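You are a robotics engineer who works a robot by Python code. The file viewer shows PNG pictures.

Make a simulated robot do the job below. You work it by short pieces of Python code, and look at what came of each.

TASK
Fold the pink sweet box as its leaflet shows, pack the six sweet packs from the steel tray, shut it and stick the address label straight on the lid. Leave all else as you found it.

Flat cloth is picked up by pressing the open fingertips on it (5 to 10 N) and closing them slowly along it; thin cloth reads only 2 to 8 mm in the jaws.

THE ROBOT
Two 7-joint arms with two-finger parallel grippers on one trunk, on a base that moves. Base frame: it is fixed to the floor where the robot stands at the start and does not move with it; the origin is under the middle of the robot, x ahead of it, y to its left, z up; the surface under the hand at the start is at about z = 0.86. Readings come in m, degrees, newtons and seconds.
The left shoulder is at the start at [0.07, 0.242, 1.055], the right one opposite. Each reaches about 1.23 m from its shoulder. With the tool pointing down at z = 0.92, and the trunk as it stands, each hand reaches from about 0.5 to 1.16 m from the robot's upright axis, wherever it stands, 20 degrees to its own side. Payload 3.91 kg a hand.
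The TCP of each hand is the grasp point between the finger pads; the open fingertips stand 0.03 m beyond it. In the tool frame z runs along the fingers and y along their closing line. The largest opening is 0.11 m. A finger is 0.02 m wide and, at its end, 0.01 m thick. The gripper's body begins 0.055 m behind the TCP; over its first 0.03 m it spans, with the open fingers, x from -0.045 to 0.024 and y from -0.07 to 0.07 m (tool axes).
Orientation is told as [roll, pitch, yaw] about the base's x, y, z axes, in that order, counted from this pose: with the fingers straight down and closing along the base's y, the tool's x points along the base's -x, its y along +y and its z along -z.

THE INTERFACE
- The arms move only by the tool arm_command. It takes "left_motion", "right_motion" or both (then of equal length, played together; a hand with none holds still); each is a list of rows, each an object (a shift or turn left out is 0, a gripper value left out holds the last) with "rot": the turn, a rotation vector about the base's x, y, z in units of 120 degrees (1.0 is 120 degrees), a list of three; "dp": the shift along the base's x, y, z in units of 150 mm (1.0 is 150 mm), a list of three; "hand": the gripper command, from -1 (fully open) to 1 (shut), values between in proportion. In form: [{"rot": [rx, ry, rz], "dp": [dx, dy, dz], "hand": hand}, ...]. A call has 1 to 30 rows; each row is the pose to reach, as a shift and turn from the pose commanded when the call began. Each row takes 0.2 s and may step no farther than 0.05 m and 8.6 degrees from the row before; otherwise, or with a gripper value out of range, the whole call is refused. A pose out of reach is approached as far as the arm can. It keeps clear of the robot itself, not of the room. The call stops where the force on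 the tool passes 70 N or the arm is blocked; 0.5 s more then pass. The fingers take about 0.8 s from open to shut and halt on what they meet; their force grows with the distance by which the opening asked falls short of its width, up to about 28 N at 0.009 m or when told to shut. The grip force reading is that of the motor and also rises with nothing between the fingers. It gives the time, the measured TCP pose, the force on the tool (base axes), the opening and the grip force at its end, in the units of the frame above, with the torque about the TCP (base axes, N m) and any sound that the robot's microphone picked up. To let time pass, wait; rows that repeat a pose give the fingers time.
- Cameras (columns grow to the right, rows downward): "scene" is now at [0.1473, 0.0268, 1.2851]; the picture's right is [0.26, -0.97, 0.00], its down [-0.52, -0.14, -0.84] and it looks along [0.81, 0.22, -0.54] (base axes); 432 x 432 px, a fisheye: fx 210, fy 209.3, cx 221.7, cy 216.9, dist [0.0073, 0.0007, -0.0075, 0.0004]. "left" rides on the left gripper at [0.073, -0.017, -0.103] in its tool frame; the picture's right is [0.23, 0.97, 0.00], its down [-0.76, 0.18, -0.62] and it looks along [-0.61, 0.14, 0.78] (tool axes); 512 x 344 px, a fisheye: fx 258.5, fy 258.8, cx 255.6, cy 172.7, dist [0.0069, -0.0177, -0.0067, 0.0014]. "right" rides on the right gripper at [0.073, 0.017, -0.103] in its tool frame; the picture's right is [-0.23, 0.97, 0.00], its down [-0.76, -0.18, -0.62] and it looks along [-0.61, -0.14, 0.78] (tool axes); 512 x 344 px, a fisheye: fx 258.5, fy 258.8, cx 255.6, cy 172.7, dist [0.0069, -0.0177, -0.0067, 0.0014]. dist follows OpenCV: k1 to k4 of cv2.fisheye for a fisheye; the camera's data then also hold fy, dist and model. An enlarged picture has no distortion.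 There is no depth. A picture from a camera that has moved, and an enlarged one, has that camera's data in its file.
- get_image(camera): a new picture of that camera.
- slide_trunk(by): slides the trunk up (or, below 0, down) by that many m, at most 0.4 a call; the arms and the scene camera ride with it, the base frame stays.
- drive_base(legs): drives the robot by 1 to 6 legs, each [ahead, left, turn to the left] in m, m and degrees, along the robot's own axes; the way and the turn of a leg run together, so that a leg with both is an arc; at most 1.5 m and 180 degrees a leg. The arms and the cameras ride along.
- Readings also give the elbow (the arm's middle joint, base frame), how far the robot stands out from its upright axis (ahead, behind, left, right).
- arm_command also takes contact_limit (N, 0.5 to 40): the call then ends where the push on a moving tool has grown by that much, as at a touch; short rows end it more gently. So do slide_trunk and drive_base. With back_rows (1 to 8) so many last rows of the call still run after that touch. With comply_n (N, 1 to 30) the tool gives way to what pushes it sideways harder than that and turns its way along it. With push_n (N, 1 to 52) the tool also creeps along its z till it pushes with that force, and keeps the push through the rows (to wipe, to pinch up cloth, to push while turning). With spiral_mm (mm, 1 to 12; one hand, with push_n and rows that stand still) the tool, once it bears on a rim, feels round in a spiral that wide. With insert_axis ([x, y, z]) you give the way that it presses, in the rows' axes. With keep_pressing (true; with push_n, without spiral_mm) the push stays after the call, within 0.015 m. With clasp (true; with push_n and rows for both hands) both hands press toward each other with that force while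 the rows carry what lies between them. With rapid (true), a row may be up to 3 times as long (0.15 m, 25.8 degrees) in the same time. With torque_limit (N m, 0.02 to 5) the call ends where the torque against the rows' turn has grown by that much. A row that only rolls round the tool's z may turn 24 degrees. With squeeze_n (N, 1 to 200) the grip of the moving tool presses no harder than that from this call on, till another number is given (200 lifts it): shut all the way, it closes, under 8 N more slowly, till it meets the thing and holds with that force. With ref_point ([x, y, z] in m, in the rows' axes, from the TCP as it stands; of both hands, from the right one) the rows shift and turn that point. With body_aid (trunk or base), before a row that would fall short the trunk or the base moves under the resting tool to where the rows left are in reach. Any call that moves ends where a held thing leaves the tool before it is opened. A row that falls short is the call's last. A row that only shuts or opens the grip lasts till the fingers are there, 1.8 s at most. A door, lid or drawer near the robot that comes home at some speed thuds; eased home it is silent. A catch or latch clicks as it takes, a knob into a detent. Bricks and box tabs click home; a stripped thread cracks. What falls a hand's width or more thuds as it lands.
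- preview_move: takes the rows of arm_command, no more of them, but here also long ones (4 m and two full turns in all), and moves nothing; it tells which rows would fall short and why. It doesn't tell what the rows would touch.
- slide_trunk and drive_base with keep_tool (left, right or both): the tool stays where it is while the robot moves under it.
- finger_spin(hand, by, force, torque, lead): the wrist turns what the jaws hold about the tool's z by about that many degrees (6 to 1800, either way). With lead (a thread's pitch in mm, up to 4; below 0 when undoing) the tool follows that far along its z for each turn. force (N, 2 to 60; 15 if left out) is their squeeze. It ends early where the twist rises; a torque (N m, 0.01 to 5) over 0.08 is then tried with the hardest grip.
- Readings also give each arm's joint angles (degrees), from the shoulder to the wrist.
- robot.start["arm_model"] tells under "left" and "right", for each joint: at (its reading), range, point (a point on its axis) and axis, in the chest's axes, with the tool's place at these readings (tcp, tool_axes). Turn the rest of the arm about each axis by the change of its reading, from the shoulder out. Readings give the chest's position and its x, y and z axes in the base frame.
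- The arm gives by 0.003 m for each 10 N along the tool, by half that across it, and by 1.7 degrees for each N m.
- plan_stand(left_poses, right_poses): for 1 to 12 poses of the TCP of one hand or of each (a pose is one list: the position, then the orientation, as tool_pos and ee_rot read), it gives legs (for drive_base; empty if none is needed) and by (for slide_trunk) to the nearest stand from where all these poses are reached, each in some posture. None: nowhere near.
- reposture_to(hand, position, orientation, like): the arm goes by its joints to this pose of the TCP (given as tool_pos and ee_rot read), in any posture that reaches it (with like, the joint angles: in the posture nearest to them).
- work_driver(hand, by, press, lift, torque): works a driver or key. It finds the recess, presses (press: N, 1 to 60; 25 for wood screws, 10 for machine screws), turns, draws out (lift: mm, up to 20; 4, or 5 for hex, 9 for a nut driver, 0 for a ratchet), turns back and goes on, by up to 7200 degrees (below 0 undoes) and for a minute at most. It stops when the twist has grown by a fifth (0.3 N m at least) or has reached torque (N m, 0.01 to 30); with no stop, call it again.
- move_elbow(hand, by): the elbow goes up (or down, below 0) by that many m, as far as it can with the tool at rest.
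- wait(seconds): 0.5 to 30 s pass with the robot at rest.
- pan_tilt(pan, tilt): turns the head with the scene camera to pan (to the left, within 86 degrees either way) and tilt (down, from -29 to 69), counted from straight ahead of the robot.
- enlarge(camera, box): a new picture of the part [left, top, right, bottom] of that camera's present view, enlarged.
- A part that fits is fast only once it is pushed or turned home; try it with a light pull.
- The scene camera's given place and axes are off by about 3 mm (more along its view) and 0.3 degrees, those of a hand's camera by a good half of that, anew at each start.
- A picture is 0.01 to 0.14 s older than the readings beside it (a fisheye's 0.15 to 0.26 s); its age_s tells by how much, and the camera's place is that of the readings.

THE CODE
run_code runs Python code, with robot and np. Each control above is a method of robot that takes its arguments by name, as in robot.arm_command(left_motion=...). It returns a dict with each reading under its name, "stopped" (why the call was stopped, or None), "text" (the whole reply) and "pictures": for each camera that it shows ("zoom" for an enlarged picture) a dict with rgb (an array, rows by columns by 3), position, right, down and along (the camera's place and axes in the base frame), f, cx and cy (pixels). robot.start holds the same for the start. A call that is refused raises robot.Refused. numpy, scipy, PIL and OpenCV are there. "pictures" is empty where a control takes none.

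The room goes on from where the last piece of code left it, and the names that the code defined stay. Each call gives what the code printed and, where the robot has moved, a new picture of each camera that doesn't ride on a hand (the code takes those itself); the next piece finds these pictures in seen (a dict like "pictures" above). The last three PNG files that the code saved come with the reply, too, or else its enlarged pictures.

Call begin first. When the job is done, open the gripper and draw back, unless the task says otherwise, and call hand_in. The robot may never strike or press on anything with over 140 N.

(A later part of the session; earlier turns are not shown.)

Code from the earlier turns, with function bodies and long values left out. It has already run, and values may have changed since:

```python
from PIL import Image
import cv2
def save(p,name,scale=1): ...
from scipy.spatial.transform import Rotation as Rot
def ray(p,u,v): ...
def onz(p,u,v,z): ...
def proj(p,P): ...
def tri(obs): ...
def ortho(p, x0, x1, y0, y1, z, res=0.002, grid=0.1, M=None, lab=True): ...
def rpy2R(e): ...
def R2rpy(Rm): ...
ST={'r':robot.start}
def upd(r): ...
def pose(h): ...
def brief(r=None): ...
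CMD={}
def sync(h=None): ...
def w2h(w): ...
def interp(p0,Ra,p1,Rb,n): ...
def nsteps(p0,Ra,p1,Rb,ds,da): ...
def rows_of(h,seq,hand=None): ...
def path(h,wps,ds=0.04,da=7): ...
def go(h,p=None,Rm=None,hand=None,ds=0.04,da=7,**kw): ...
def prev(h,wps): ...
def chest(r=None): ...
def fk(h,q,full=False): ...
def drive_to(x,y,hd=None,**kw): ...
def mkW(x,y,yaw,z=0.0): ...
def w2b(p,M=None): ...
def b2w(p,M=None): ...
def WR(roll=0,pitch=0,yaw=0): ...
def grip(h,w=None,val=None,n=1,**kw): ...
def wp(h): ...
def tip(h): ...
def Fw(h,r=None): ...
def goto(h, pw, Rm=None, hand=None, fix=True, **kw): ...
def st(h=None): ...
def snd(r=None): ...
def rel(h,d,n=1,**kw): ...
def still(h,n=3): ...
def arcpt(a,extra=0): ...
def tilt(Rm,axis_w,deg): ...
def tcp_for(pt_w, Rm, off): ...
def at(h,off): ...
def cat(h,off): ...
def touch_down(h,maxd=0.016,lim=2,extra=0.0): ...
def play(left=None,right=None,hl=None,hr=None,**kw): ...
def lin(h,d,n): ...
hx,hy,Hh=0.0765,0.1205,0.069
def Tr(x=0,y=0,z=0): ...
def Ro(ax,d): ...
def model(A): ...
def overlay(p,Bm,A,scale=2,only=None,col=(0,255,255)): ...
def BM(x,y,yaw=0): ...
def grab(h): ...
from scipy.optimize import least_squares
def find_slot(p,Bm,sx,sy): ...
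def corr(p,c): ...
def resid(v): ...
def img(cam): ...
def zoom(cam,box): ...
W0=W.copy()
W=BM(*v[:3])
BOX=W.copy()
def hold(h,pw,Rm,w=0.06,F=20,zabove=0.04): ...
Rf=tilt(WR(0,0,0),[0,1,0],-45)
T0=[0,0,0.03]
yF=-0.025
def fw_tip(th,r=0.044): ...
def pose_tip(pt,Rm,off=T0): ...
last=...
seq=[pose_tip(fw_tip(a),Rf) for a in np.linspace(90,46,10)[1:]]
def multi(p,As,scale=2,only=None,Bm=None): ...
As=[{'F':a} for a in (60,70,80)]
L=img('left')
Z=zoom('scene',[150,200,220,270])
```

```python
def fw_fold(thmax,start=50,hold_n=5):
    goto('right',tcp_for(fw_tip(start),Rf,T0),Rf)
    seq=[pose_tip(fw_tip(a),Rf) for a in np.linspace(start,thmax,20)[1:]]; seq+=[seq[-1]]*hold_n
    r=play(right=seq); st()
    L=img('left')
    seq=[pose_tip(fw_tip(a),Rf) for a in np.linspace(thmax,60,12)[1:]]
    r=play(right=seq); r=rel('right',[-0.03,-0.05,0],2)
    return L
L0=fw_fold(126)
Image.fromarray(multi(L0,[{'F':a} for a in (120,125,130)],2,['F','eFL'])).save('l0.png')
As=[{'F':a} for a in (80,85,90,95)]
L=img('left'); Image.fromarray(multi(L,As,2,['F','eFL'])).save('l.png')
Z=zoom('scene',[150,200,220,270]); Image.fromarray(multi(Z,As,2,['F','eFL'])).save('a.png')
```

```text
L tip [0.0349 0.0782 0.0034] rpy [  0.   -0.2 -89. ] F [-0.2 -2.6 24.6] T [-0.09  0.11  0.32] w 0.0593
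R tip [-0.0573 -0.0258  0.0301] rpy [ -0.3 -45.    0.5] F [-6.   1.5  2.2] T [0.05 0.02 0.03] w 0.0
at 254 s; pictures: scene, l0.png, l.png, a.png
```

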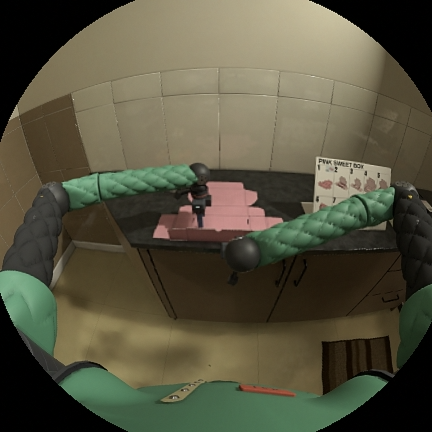

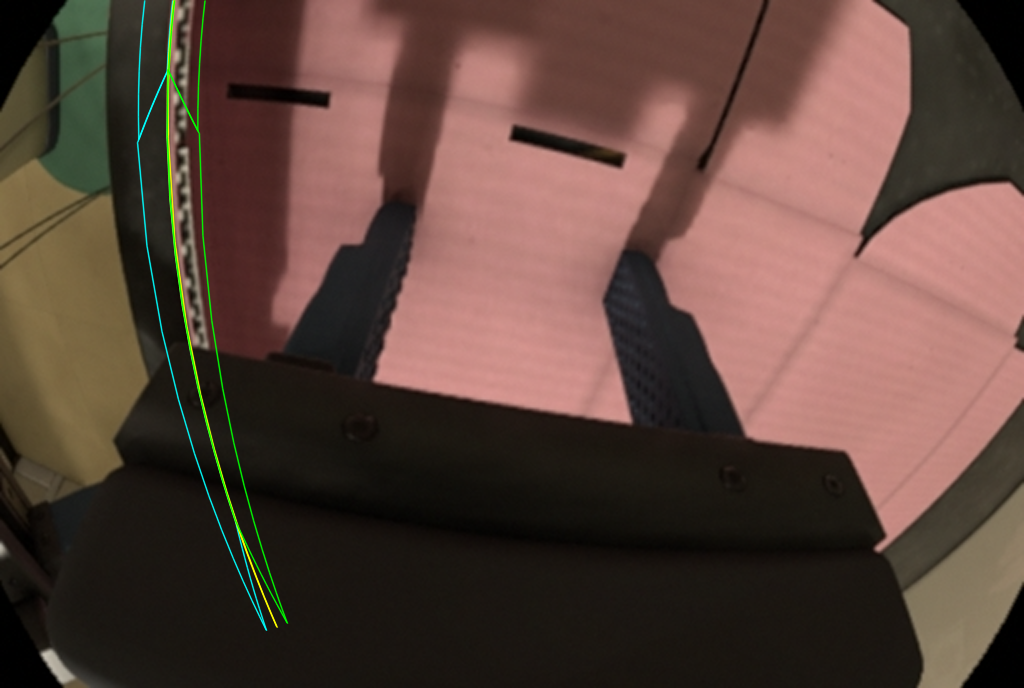

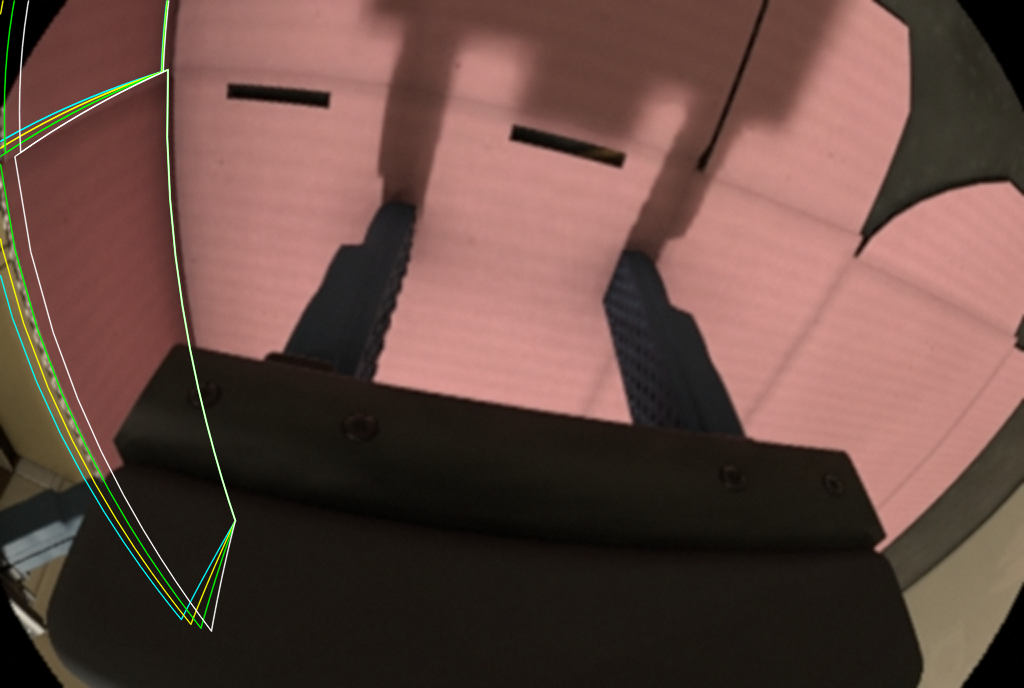

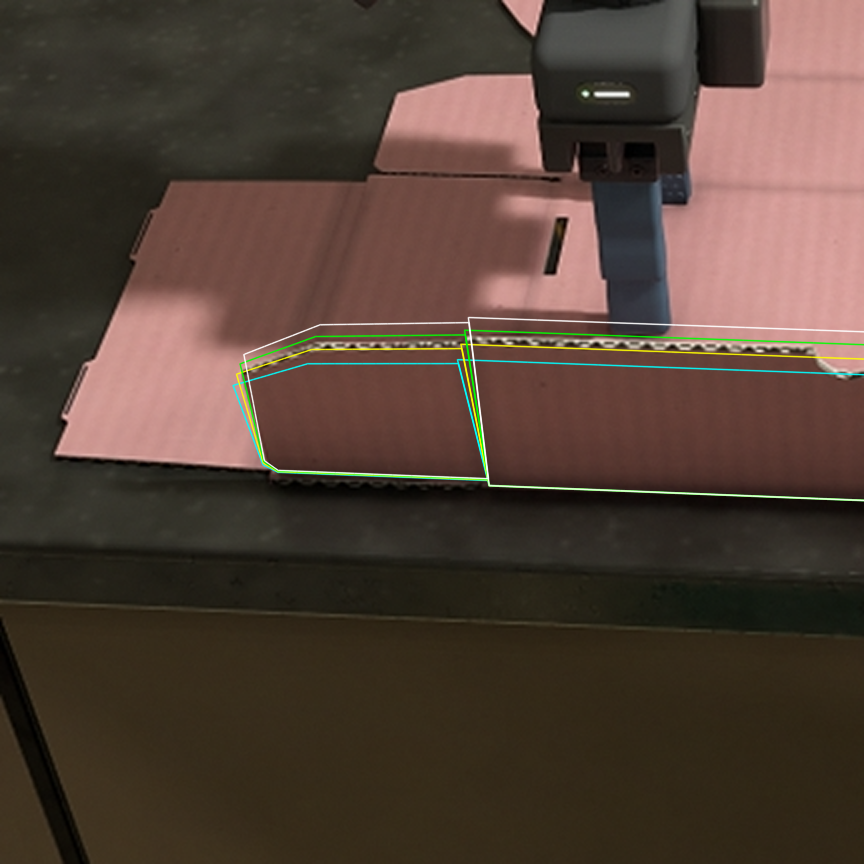

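```python
def release(h,dz=0.09):
    sync(h); rel(h,[0,0,0.01],2); return rel(h,[0,0,dz-0.01],max(1,int(np.ceil(dz/0.035))))
def locate(pics,setW=True):
    global W,BOX
    src=[];dst=[]
    for p in pics:
        for sx in (1,-1):
            for sy in (1,-1):
                try: q=find_slot(p,BOX,sx,sy)
                except Exception as e: q=None
                if q is not None: src.append([sx*0.0405,sy*0.1144]); dst.append(q[:2])
    src=np.array(src);dst=np.array(dst)
    if len(src)<2: print('too few',len(src)); return
    def f(v):
        c,s=np.cos(v[2]),np.sin(v[2]); return (src@np.array([[c,s],[-s,c]])+v[:2]-dst).ravel()*1000
    so=least_squares(f,[0,0,0],loss='soft_l1'); v=so.x
    print('locate n',len(src),'shift',(v[:2]*1000).round(1),'yaw',round(np.degrees(v[2]),2),'res',np.abs(so.fun).round(1))
    BOX=BOX@Tr(v[0],v[1])@Ro('z',np.degrees(v[2]))
    if setW: W=BOX.copy()
    print('box in W0',b2w(BOX[:3,3],W0).round(4),'yaw',round(np.degrees(np.arctan2(BOX[1,0],BOX[0,0]))-7.4,2))
def szoom(c=(0,0,0.04),half=0.2):
    S=img('scene'); P=w2b(c); uv=proj(S,P); r=210*half/np.linalg.norm(P-S['position'])
    return zoom('scene',[uv[0]-r,uv[1]-r,uv[0]+r,uv[1]+r])
release('left',0.10)
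goto('left',[-0.05,0.04,0.16],WR(0,0,0),fix=False); L=img('left')
goto('left',[0.05,0.30,0.22],WR(0,0,0),hand=1.0,fix=False)
goto('right',[-0.0785,-0.03,0.14],WR(0,0,-90),hand=w2h(0.04)); R=img('right')
Z=szoom(); locate([L,R,Z])
A={'F':87}
Image.fromarray(overlay(R,BOX,A,2)).save('r.png'); Image.fromarray(overlay(Z,BOX,A,2)).save('a.png')
RhL=tilt(WR(0,0,90),[1,0,0],-75); print((W[:3,:3].T@RhL).round(2))
print(prev('left',[pose_tip([0.19,0.22,0.16],RhL),pose_tip([0.19,0.22,0.06],RhL),pose_tip([0.19,0.118,0.06],RhL),pose_tip([0.09,0.118,0.13],RhL),pose_tip([0.0,0.118,0.11],RhL)]))
```

```text
locate n 6 shift [1.6 0.5] yaw 0.59 res [0.4 0.  0.1 0.2 0.6 0.  0.6 0.2 0.1 0.2 0.4 0.2]
box in W0 [-0.0573  0.0026  0.    ] yaw 0.68
[[-0.   -1.    0.  ]
 [-0.26  0.   -0.97]
 [ 0.97 -0.   -0.26]]
every row is in reach
at 267 s; pictures: scene, r.png, a.png
```

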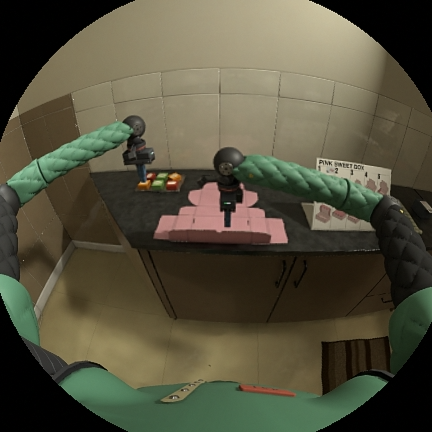

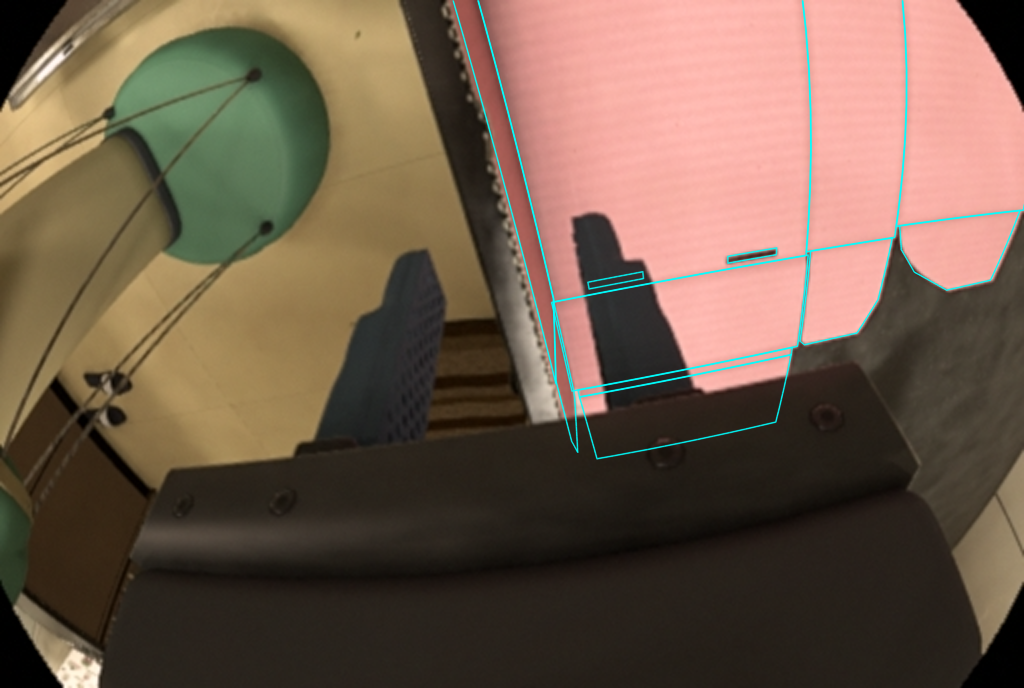

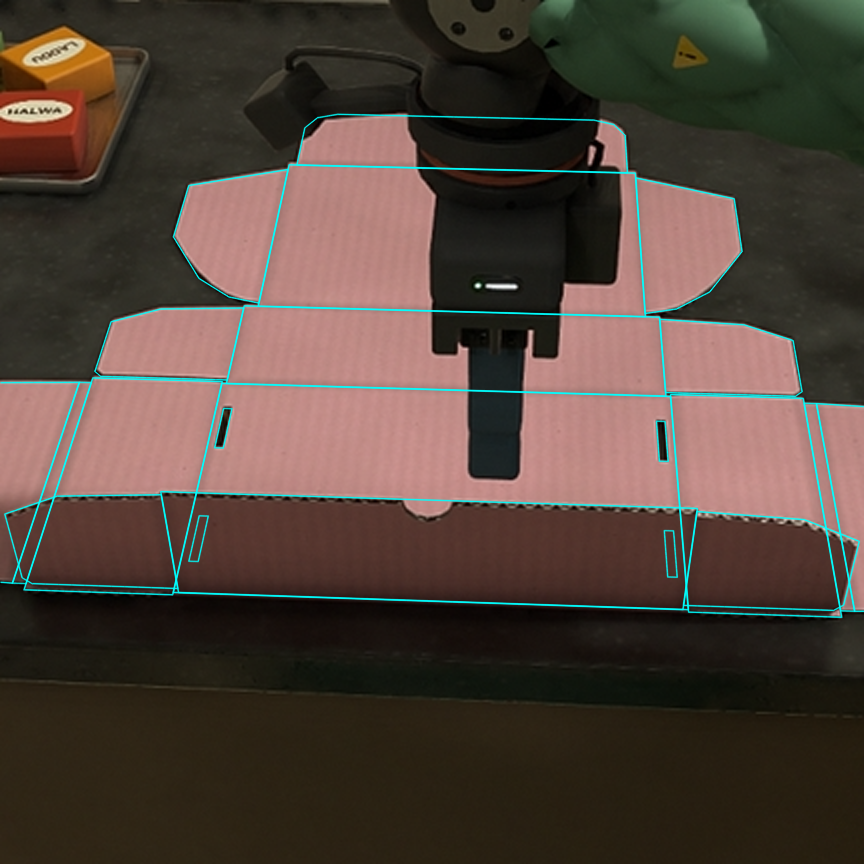

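```python
goto('left',tcp_for([0.175,0.225,0.16],RhL,T0),RhL,fix=False)
goto('left',tcp_for([0.175,0.225,0.075],RhL,T0),RhL)
Rw=tilt(WR(0,0,-90),[0,1,0],-4)
goto('right',[-0.087,-0.03,0.12],Rw)
goto('right',[-0.0818,-0.03,0.055],Rw,ds=0.02)
grip('right',val=1.0,n=1); st(); print(ST['r']['right_grip_force'])
def rot_about(h,pt_w,axis_w,deg,n,shift=(0,0,0),base=None):
    p,Rm=base or CMD[h]; c=w2b(pt_w); ax=W[:3,:3]@np.array(axis_w,float); sh=W[:3,:3]@np.array(shift,float); out=[]
    for i in range(n):
        s=(i+1)/n; Q=Rot.from_rotvec(ax*np.radians(deg*s)).as_matrix(); out.append((c+Q@(p-c)+sh*s,Q@Rm))
    return out
PIN0=CMD['right']
r=play(right=rot_about('right',[-0.0765,0,0.002],[0,1,0],-38,16,shift=(0,0,0.001))); st(); brief()
def tiltB(a): return BOX@Tr(-hx)@Ro('y',-a)@Tr(hx)
Z=szoom((0.1,0.05,0.04),0.25); im=multi(Z,[A],2,['lid','wL','L3','eBL'],tiltB(20)); Image.fromarray(im).save('a.png')
L=img('left'); Image.fromarray(multi(L,[A],2,['lid','wL','L3','eBL'],tiltB(20))).save('l.png')
```

```text
L tip [0.1743 0.2262 0.0745] rpy [-0.2 75.  89.9] F [-0.2  0.2  0.2] T [-0.01  0.02  0.  ] w 0.0
R tip [-0.0801 -0.0297  0.0254] rpy [  3.9  -0.1 -90.2] F [0.4 0.4 0.1] T [-0.02 -0.05  0.  ] w 0.0025
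28.1
L tip [0.1743 0.2264 0.0744] rpy [-0.2 75.  89.9] F [ 0.   0.3 -0.4] T [-0.02  0.02 -0.06] w 0.0
R tip [-0.0937 -0.0308  0.0196] rpy [ 42.1   0.  -89.8] F [ 0.2  1.  -0.5] T [-0.03  0.15 -0.01] w 0.0025
L pos [0.6437 1.1711 0.9422] rot [-0.2 75.  98. ] F [ 0.   0.3 -0.4] w 0.0 g 22.3 J [ 60  45 -62  66 144 -72  91] elb [0.11 1.4  1.04]
R pos [0.3988 0.8472 0.9019] rot [ 42.1   0.  -81.7] F [ 0.1  1.  -0.5] w 0.0025 g 27.8 J [  73   30  -95  126 -152   92    6] elb [0.35 0.33 1.08]
base [-0.2401, 0.7432, 7.4] chest [-0.23   0.75   1.224] stopped None clock 279.5
at 279 s; pictures: scene, a.png, l.png
```

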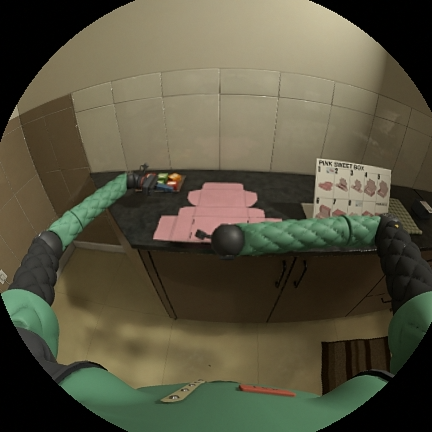

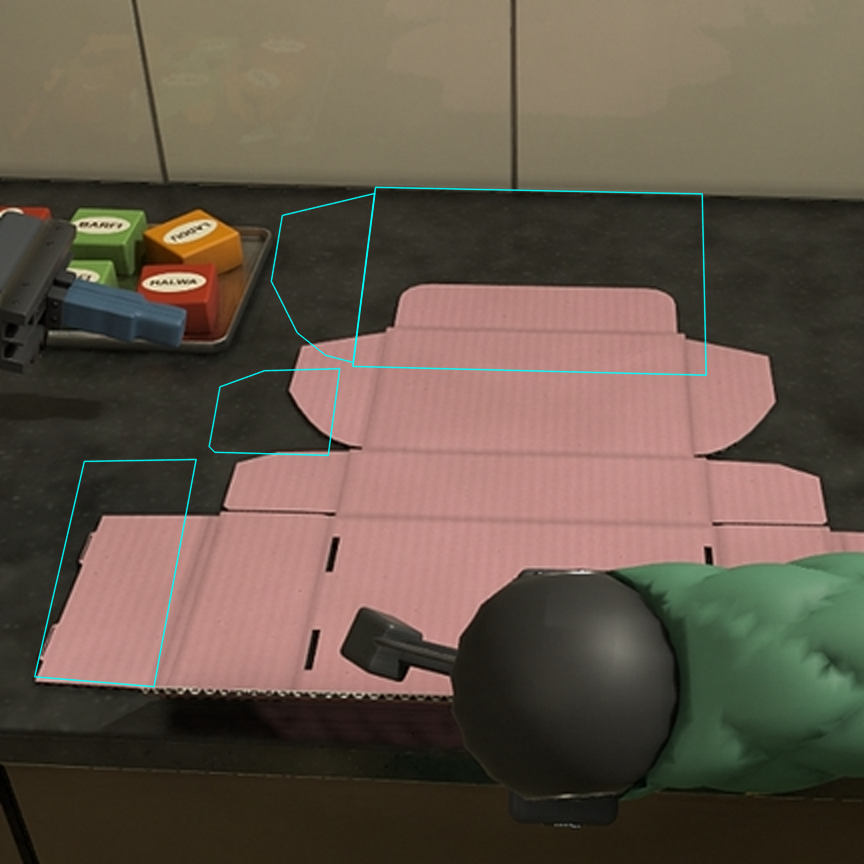

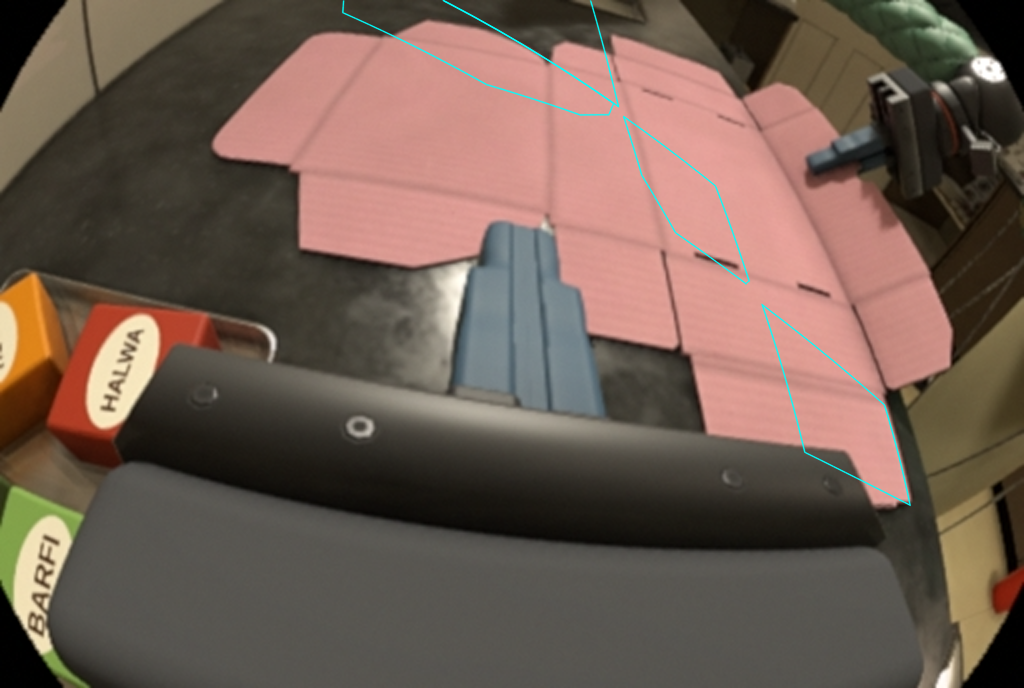

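```python
def wall_pose(cx,cz,ang):
    # gripper pose holding the front wall; crease at (cx,cz), wall's absolute angle ang (90 = upright)
    p,Rm=PIN0; c0=w2b([-hx,0,0.002]); Q=Rot.from_rotvec(W[:3,1]*np.radians(ang-86)).as_matrix()
    return (w2b([cx,0,cz+0.002])+Q@(p-c0),Q@Rm)
seq=[wall_pose(-hx,0.001,a) for a in np.linspace(48,72,8)[1:]]
r=play(right=seq); st('right')
LB=0.4335
seq=[wall_pose(0.357-LB*np.cos(np.radians(a)),LB*np.sin(np.radians(a))+0.001,72+a*0.8) for a in np.linspace(0,29,21)[1:]]
r=play(right=seq); st(); brief()
def tiltB(a): return BOX@Tr(0.357)@Ro('y',a)@Tr(-0.357)
Z=szoom((0.1,0.05,0.08),0.28); im=multi(Z,[A],2,['lid','wL','L3','eBL','tk'],tiltB(29)); Image.fromarray(im).save('a.png')
L=img('left'); Image.fromarray(multi(L,[A],2,['lid','wL','L3','eBL','tk'],tiltB(29))).save('l.png')
```

```text
R tip [-0.0858 -0.0301  0.0254] rpy [ 18.3   0.  -90. ] F [-0.5  0.3  0.4] T [ 0.05 -0.01 -0.01] w 0.0025
L tip [0.1743 0.2263 0.0744] rpy [-0.2 75.  89.9] F [ 0.7 -0.6 -0.2] T [-0.02  0.   -0.04] w 0.0
R tip [-0.0222 -0.032   0.2359] rpy [ -5.    0.1 -89.8] F [ 0.4  0.5 -1.2] T [-0.02  0.    0.04] w 0.0025
L pos [0.6437 1.171  0.9422] rot [-0.2 75.  98. ] F [ 0.8 -0.5 -0.2] w 0.0 g 21.7 J [ 61  45 -63  66 144 -72  91] elb [0.11 1.39 1.05]
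R pos [0.4922 0.8593 1.1258] rot [ -5.    0.1 -81.7] F [ 0.3  0.5 -1.2] w 0.0025 g 28.5 J [ 89  26 -78 100 -85 103 -16] elb [0.38 0.38 1.22]
base [-0.2401, 0.7432, 7.4] chest [-0.228  0.749  1.226] stopped None clock 286.0
at 286 s; pictures: scene, a.png, l.png
```

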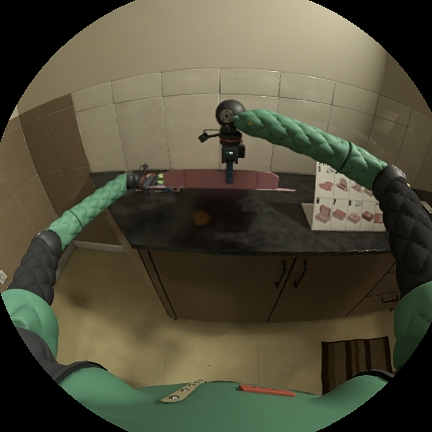

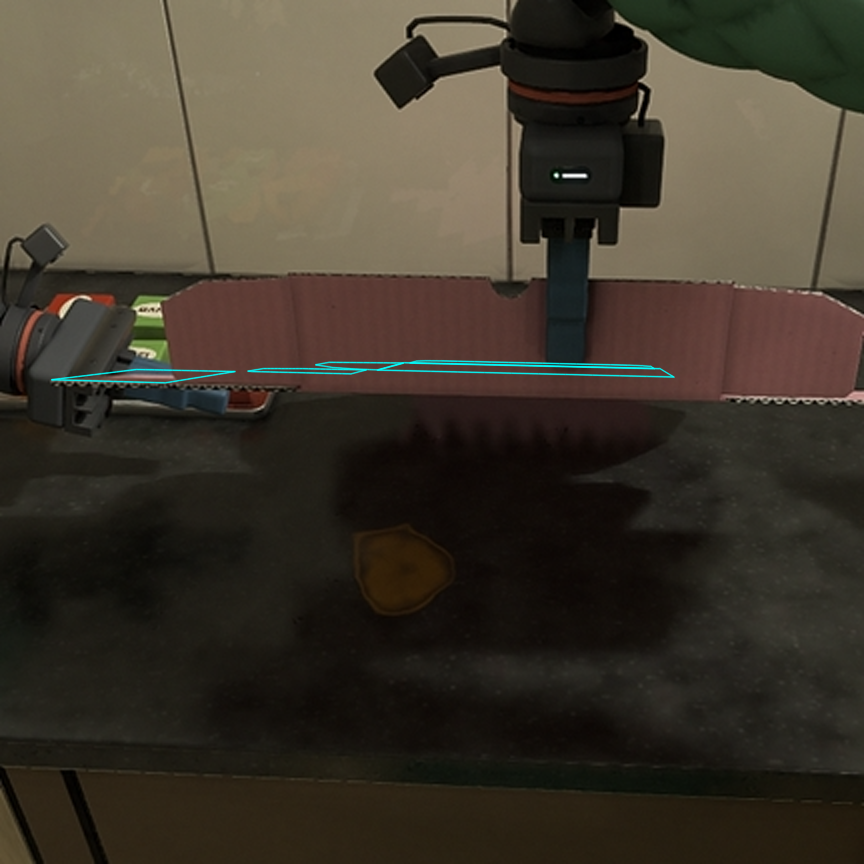

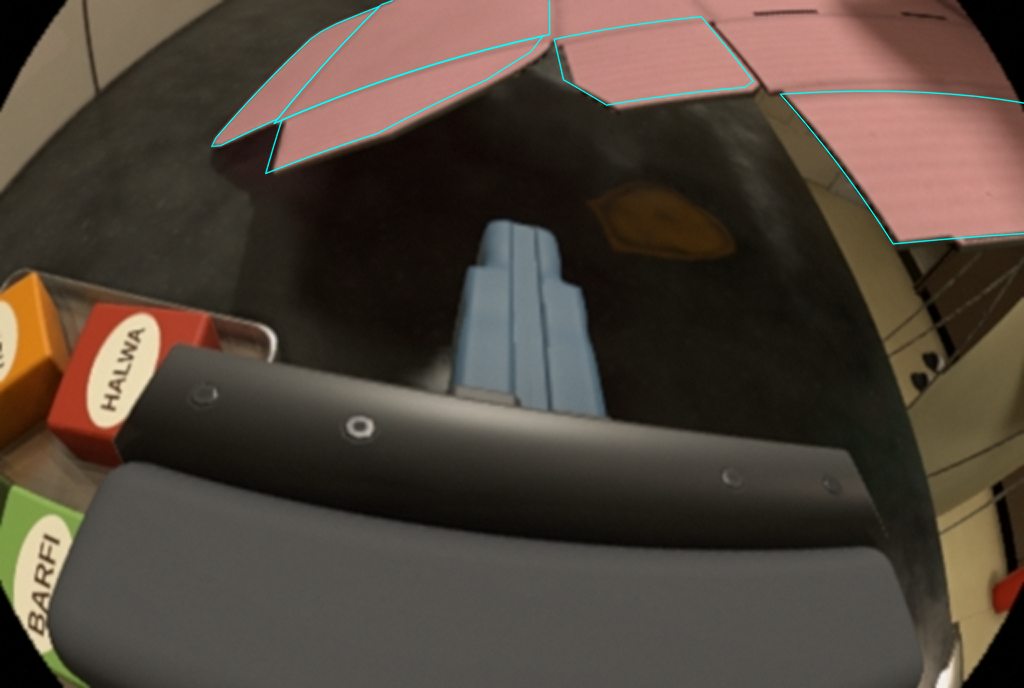

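```python
goto('left',tcp_for([0.175,0.20,0.056],RhL,T0),RhL,ds=0.01,fix=False)
goto('left',tcp_for([0.18,0.116,0.053],RhL,T0),RhL,ds=0.01); st('left')
L0=img('left')
xf,zf=0.18,0.068
a0=np.degrees(np.arctan2(zf,0.357-xf)); d0=LB-np.hypot(zf,0.357-xf); print(a0,d0)
seq=[wall_pose(0.357-LB*np.cos(np.radians(a)),LB*np.sin(np.radians(a))+0.001,72+a*0.8) for a in np.linspace(29,a0,6)[1:]]
d1=np.hypot(xf+hx,zf); a1=-np.degrees(np.arctan2(zf,xf+hx))
for s in np.linspace(0,1,21)[1:]:
    a=a0+(a1-a0)*s; d=d0+(d1-d0)*s
    seq.append(wall_pose(xf-d*np.cos(np.radians(a)),zf+d*np.sin(np.radians(a))+0.0015,72+a*0.8))
r=play(right=seq); st()
def tiltB(a): return BOX@Tr(-hx)@Ro('y',-a)@Tr(hx)
Z=szoom((0.1,0.05,0.08),0.28); im=multi(Z,[A],2,['lid','wL','L3','eBL','tk'],tiltB(-a1)); Image.fromarray(im).save('a.png')
L=img('left'); Image.fromarray(multi(L,[A],2,['lid','wL','L3','eBL','tk'],tiltB(-a1))).save('l.png')
```

```text
L tip [0.1794 0.1171 0.0521] rpy [ 0.  75.3 89.5] F [ 0.2 -0.2  0. ] T [ 0.01 -0.01  0.03] w 0.0
21.015816297373775 0.24388723671651216
L tip [0.1796 0.117  0.052 ] rpy [-0.1 75.3 89.4] F [-0.  -0.1 -1. ] T [-0.01  0.    0.02] w 0.0
R tip [-0.0889 -0.0315  0.023 ] rpy [ 29.9   0.1 -90. ] F [ 0.2  0.2 -0.7] T [ 0.11 -0.02 -0.03] w 0.0025
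at 295 s; pictures: scene, a.png, l.png
```

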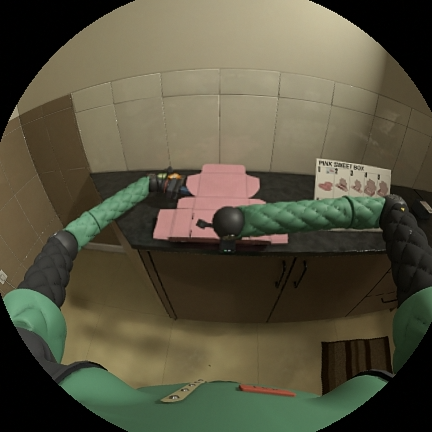

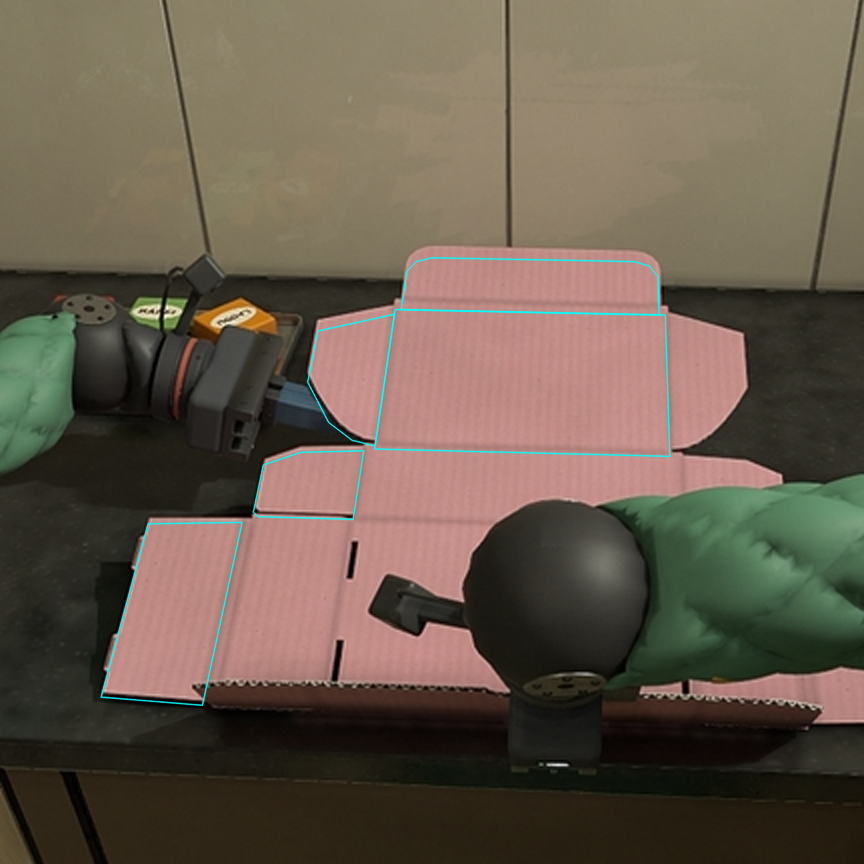

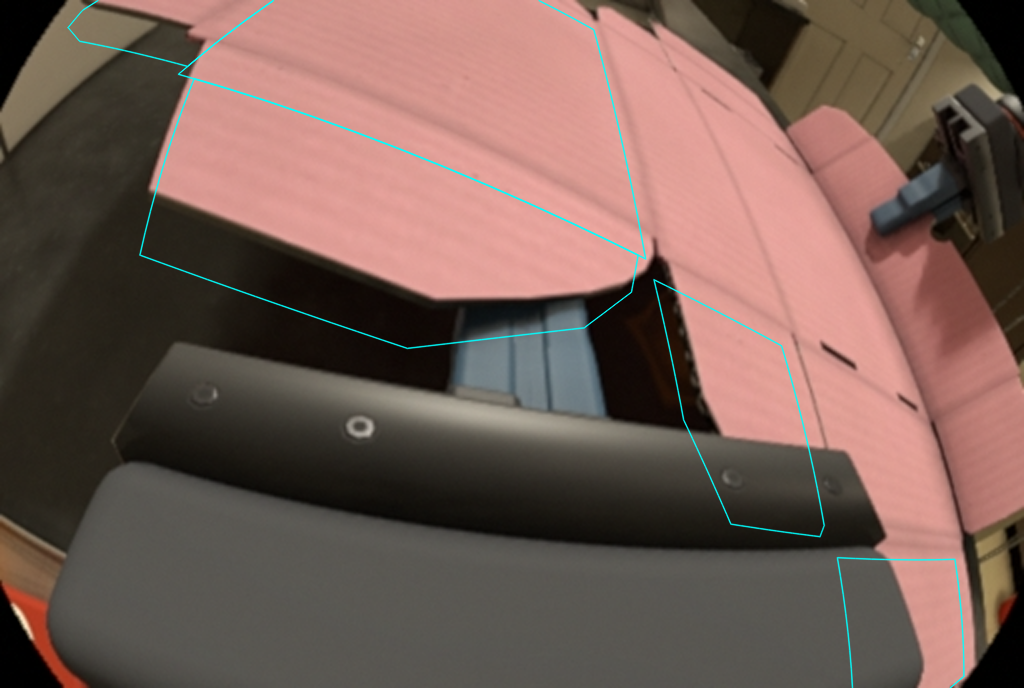

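```python
def back_off(h,d,ds=0.02):
    p,Rm=CMD[h]; return go(h,p-Rm[:,2]*d,None,ds=ds)
play(right=[(CMD['right'][0],CMD['right'][1],w2h(w)) for w in (0.008,0.014,0.02,0.03,0.04)])
back_off('right',0.085)
Rh=WR(0,-10,0)
goto('right',tcp_for([-0.06,0.0,0.125],Rh,T0),Rh,hand=-1.0,fix=False)
goto('right',tcp_for([0.005,0.0,0.06],Rh,T0),Rh)
R=img('right'); Image.fromarray(multi(R,[A],2,None,tiltB(15))).save('r.png')
Z=szoom((0.1,0.05,0.08),0.28); im=multi(Z,[A],2,None,tiltB(15)); Image.fromarray(im).save('a.png')
L=img('left'); Image.fromarray(multi(L,[A],2,['lid','wL','L3','eBL','tk'],tiltB(15))).save('l.png'); st()
```

```text
L tip [0.1797 0.117  0.0518] rpy [ 0.  75.3 89.5] F [-0.2 -0.2  0.2] T [ 0.03 -0.02  0.  ] w 0.0
R tip [0.0045 0.0006 0.0612] rpy [  0.3 -10.    0.2] F [ 0.3 -0.7 -0.2] T [0.04 0.   0.  ] w 0.1099
at 304 s; pictures: scene, r.png, a.png, l.png
```

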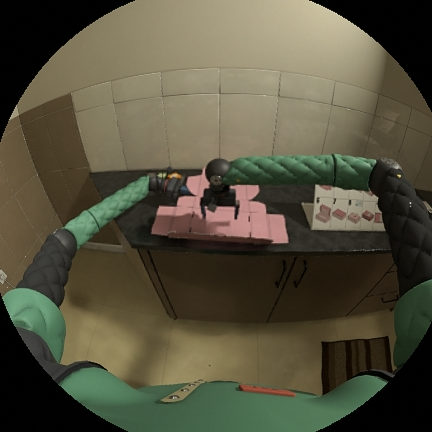

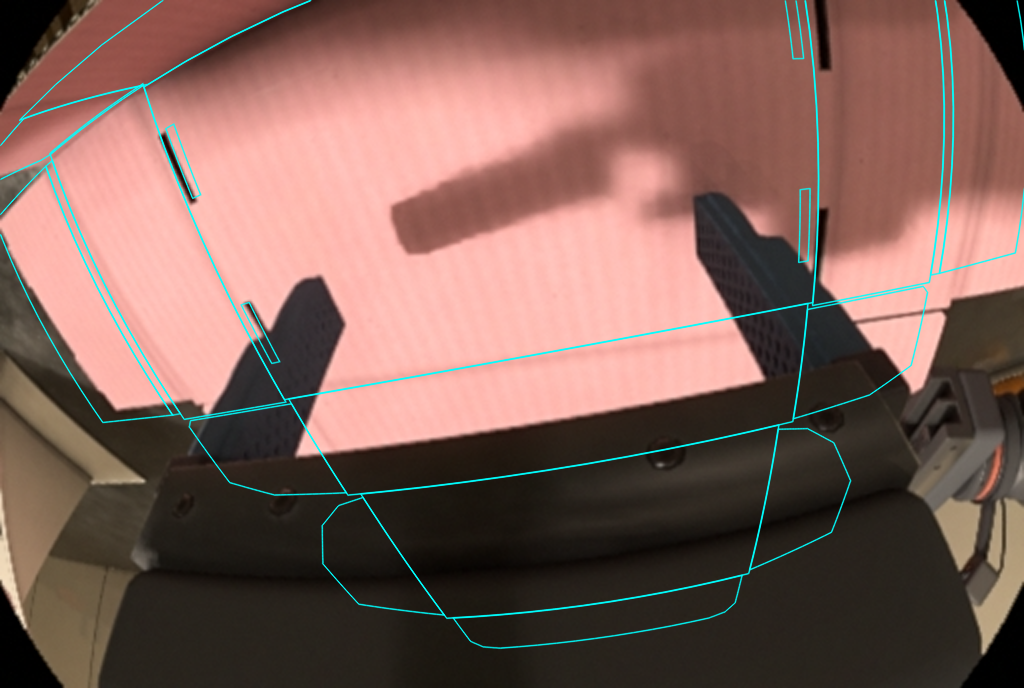

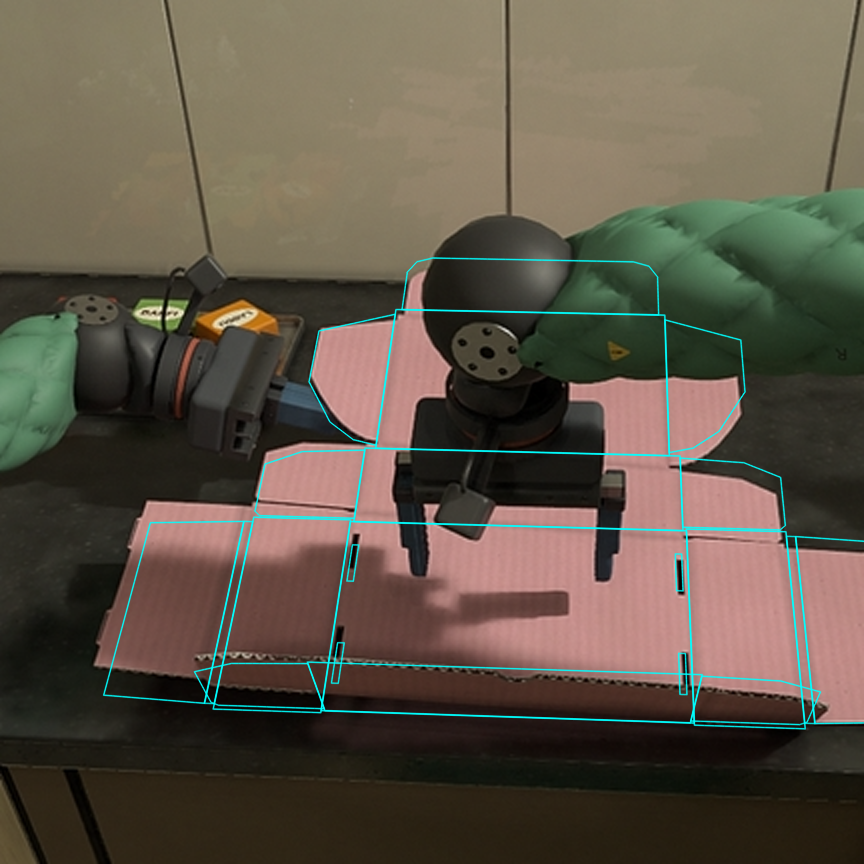

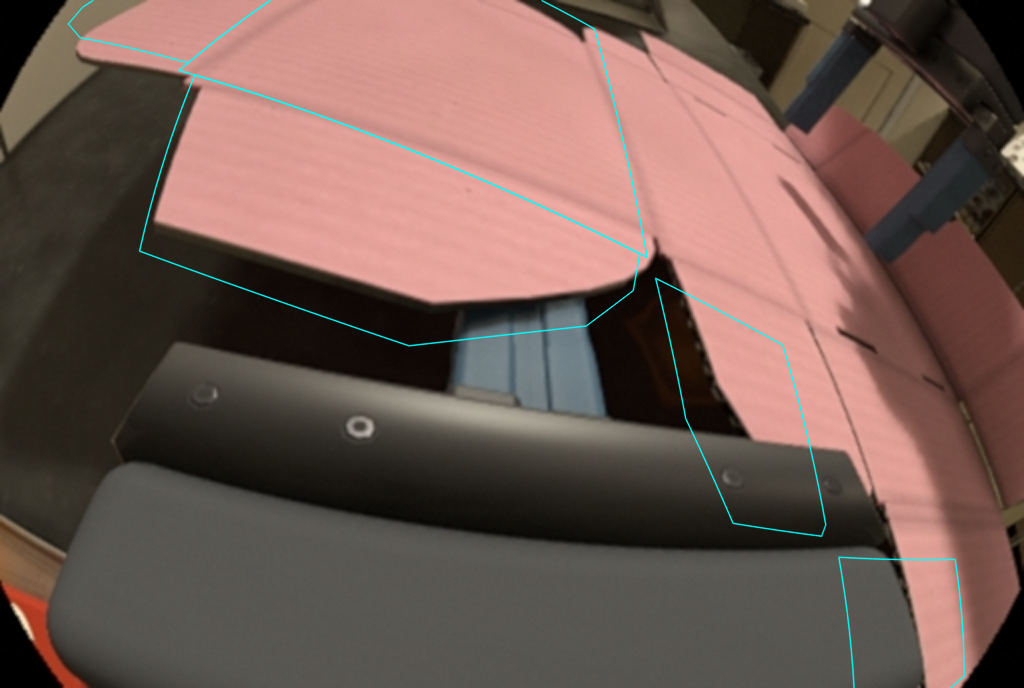

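```python
for z in (0.03,0.02,0.012,0.006):
    r=go('right',w2b(tcp_for([0.008,0.0,z],Rh,T0)),Rh,ds=0.004); print(z,Fw('right').round(1),Fw('left').round(1))
r=play(right=[CMD['right']]*6,push_n=30,keep_pressing=True); st()
R=img('right'); Z=szoom((0.05,0.0,0.05),0.25); locate([R,Z])
A={'F':80,'B':33}
Image.fromarray(overlay(R,BOX,A,2)).save('r.png');Image.fromarray(overlay(Z,BOX,A,2)).save('a.png')
L=img('left'); Image.fromarray(overlay(L,BOX,A,2)).save('l.png'); st()
```

```text
0.03 [ 0.3 -0.3  0.6] [ 0.5 -0.1 -0.3]
0.02 [0.9 0.1 3.7] [-0.2 -0.6 -1.7]
0.012 [ 3.1 -0.5  8.4] [-1.1 -0.1 -3.3]
0.006 [2.1 0.  9.8] [-0.   1.8 -3. ]
L tip [0.179  0.116  0.0524] rpy [-0.4 75.1 89.1] F [ 0.6  1.3 -3.2] T [ 0.   -0.04  0.04] w 0.0
R tip [0.0086 0.0022 0.0042] rpy [ 0.1 -9.8  0.2] F [-8.9 -6.3 31.7] T [-0.23  0.44 -0.01] w 0.1099
locate n 3 shift [-1.8 -2.7] yaw 0.37 res [0.3 2.9 0.4 0.4 0.7 0.7]
box in W0 [-0.0591 -0.0001  0.    ] yaw 1.05
L tip [0.1816 0.1175 0.0524] rpy [-0.4 75.1 88.8] F [ 0.6  1.3 -3.2] T [ 0.   -0.04  0.04] w 0.0
R tip [0.0105 0.0048 0.0042] rpy [ 0.1 -9.8 -0.1] F [-8.9 -6.3 31.7] T [-0.23  0.44 -0.01] w 0.1099
at 309 s; pictures: scene, r.png, a.png, l.png
```

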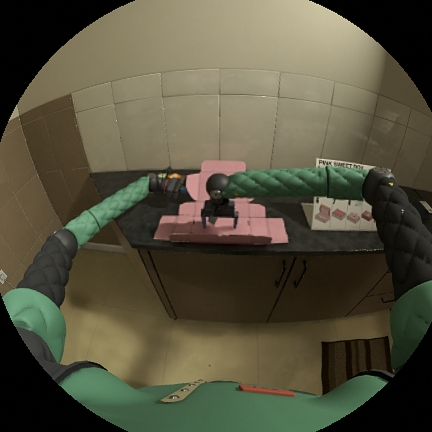

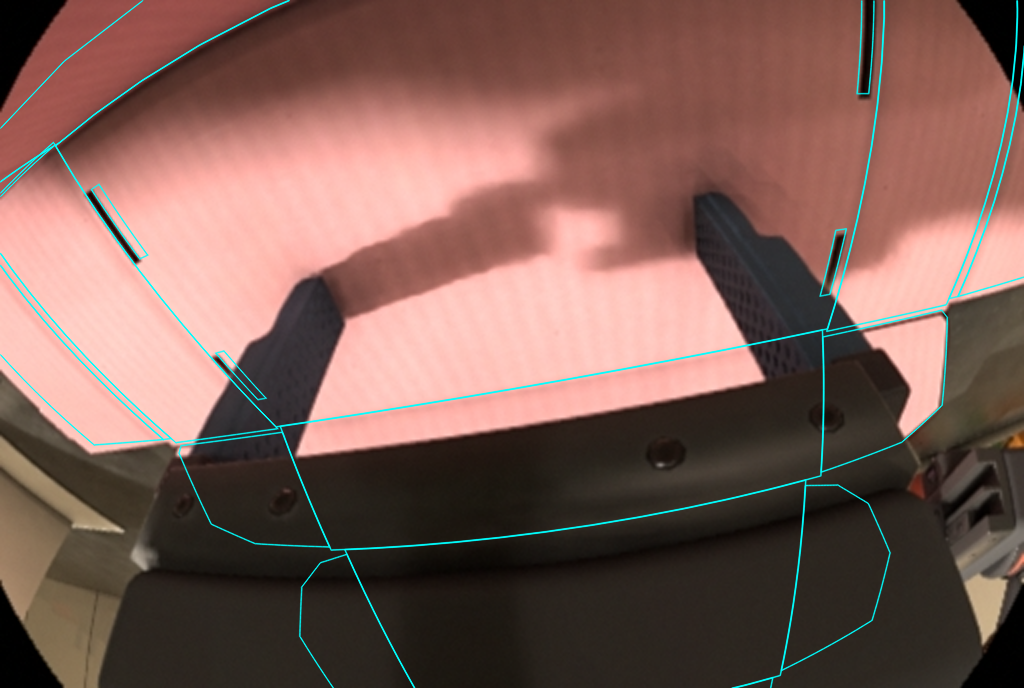

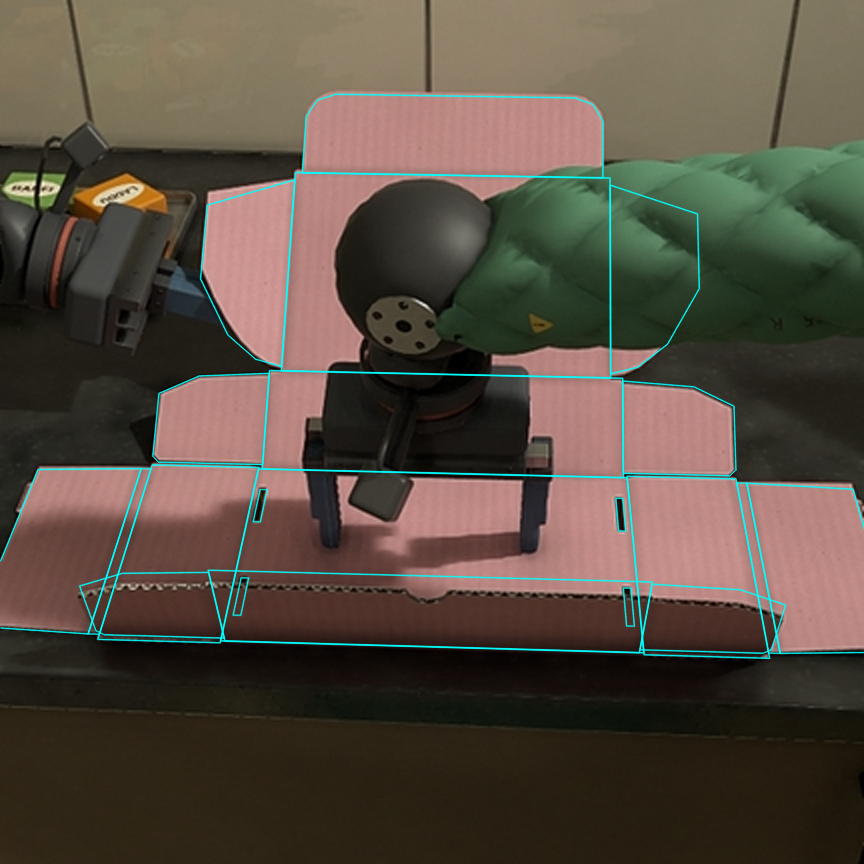

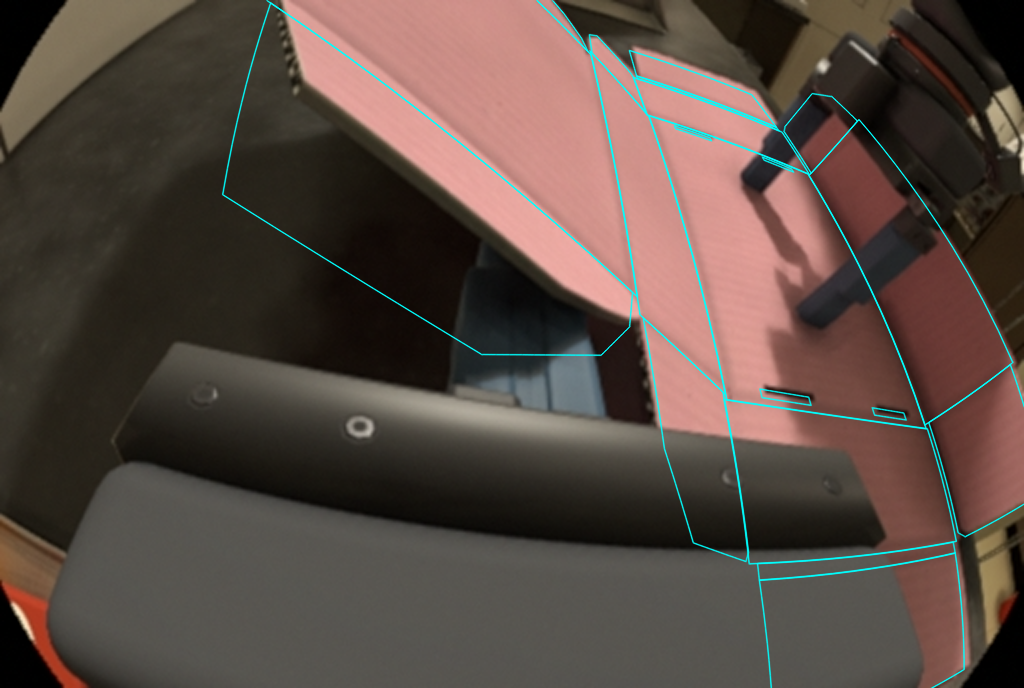

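```python
RhL=tilt(WR(0,0,90),[1,0,0],-75)
def bw_tip(a,r=0.117,y=0.121): return [hx+r*np.cos(np.radians(a)),y,0.003+r*np.sin(np.radians(a))]
last=25.2
for a in [35,45,55,65,72]:
    seq=[pose_tip(bw_tip(b),RhL) for b in np.linspace(last,a,6)[1:]]; last=a
    r=play(left=seq+[seq[-1]]); print(a,tip('left').round(4),Fw('left').round(1),Fw('right').round(1))
    if r['stopped']: break
R=img('right'); Z=szoom((0.05,0.0,0.08),0.27); locate([R,Z])
A={'F':75,'B':76,'lid':5}
Image.fromarray(overlay(Z,BOX,A,2)).save('a.png')
L=img('left'); Image.fromarray(overlay(L,BOX,A,2)).save('l.png'); st()
```

```text
35 [0.1718 0.1216 0.0689] [ 0.5  0.7 -3. ] [-5.4 -5.7 29.1]
45 [0.1578 0.121  0.0839] [ 1.2  1.  -3. ] [-6.4 -4.7 28.8]
55 [0.1419 0.1219 0.0988] [ 0.6  1.3 -3.6] [-6.  -4.7 28.4]
65 [0.1241 0.1223 0.1086] [ 1.7  0.3 -0.5] [-5.8 -3.9 28.1]
72 [0.1114 0.1218 0.1138] [ 0.   0.8 -2.8] [-6.6 -4.6 28.2]
locate n 3 shift [0.2 0.2] yaw -0.04 res [0.1 3.  0.4 0.5 0.5 0.5]
box in W0 [-0.0589  0.0002  0.    ] yaw 1.01
L tip [0.1111 0.1216 0.1138] rpy [-0.4 75.  89.2] F [ 0.   0.8 -2.8] T [ 0.03 -0.03  0.07] w 0.0
R tip [0.0104 0.0047 0.0043] rpy [ 0.1 -9.8 -0.1] F [-6.6 -4.6 28.2] T [-0.15  0.3   0.05] w 0.1099
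at 317 s; pictures: scene, a.png, l.png
```

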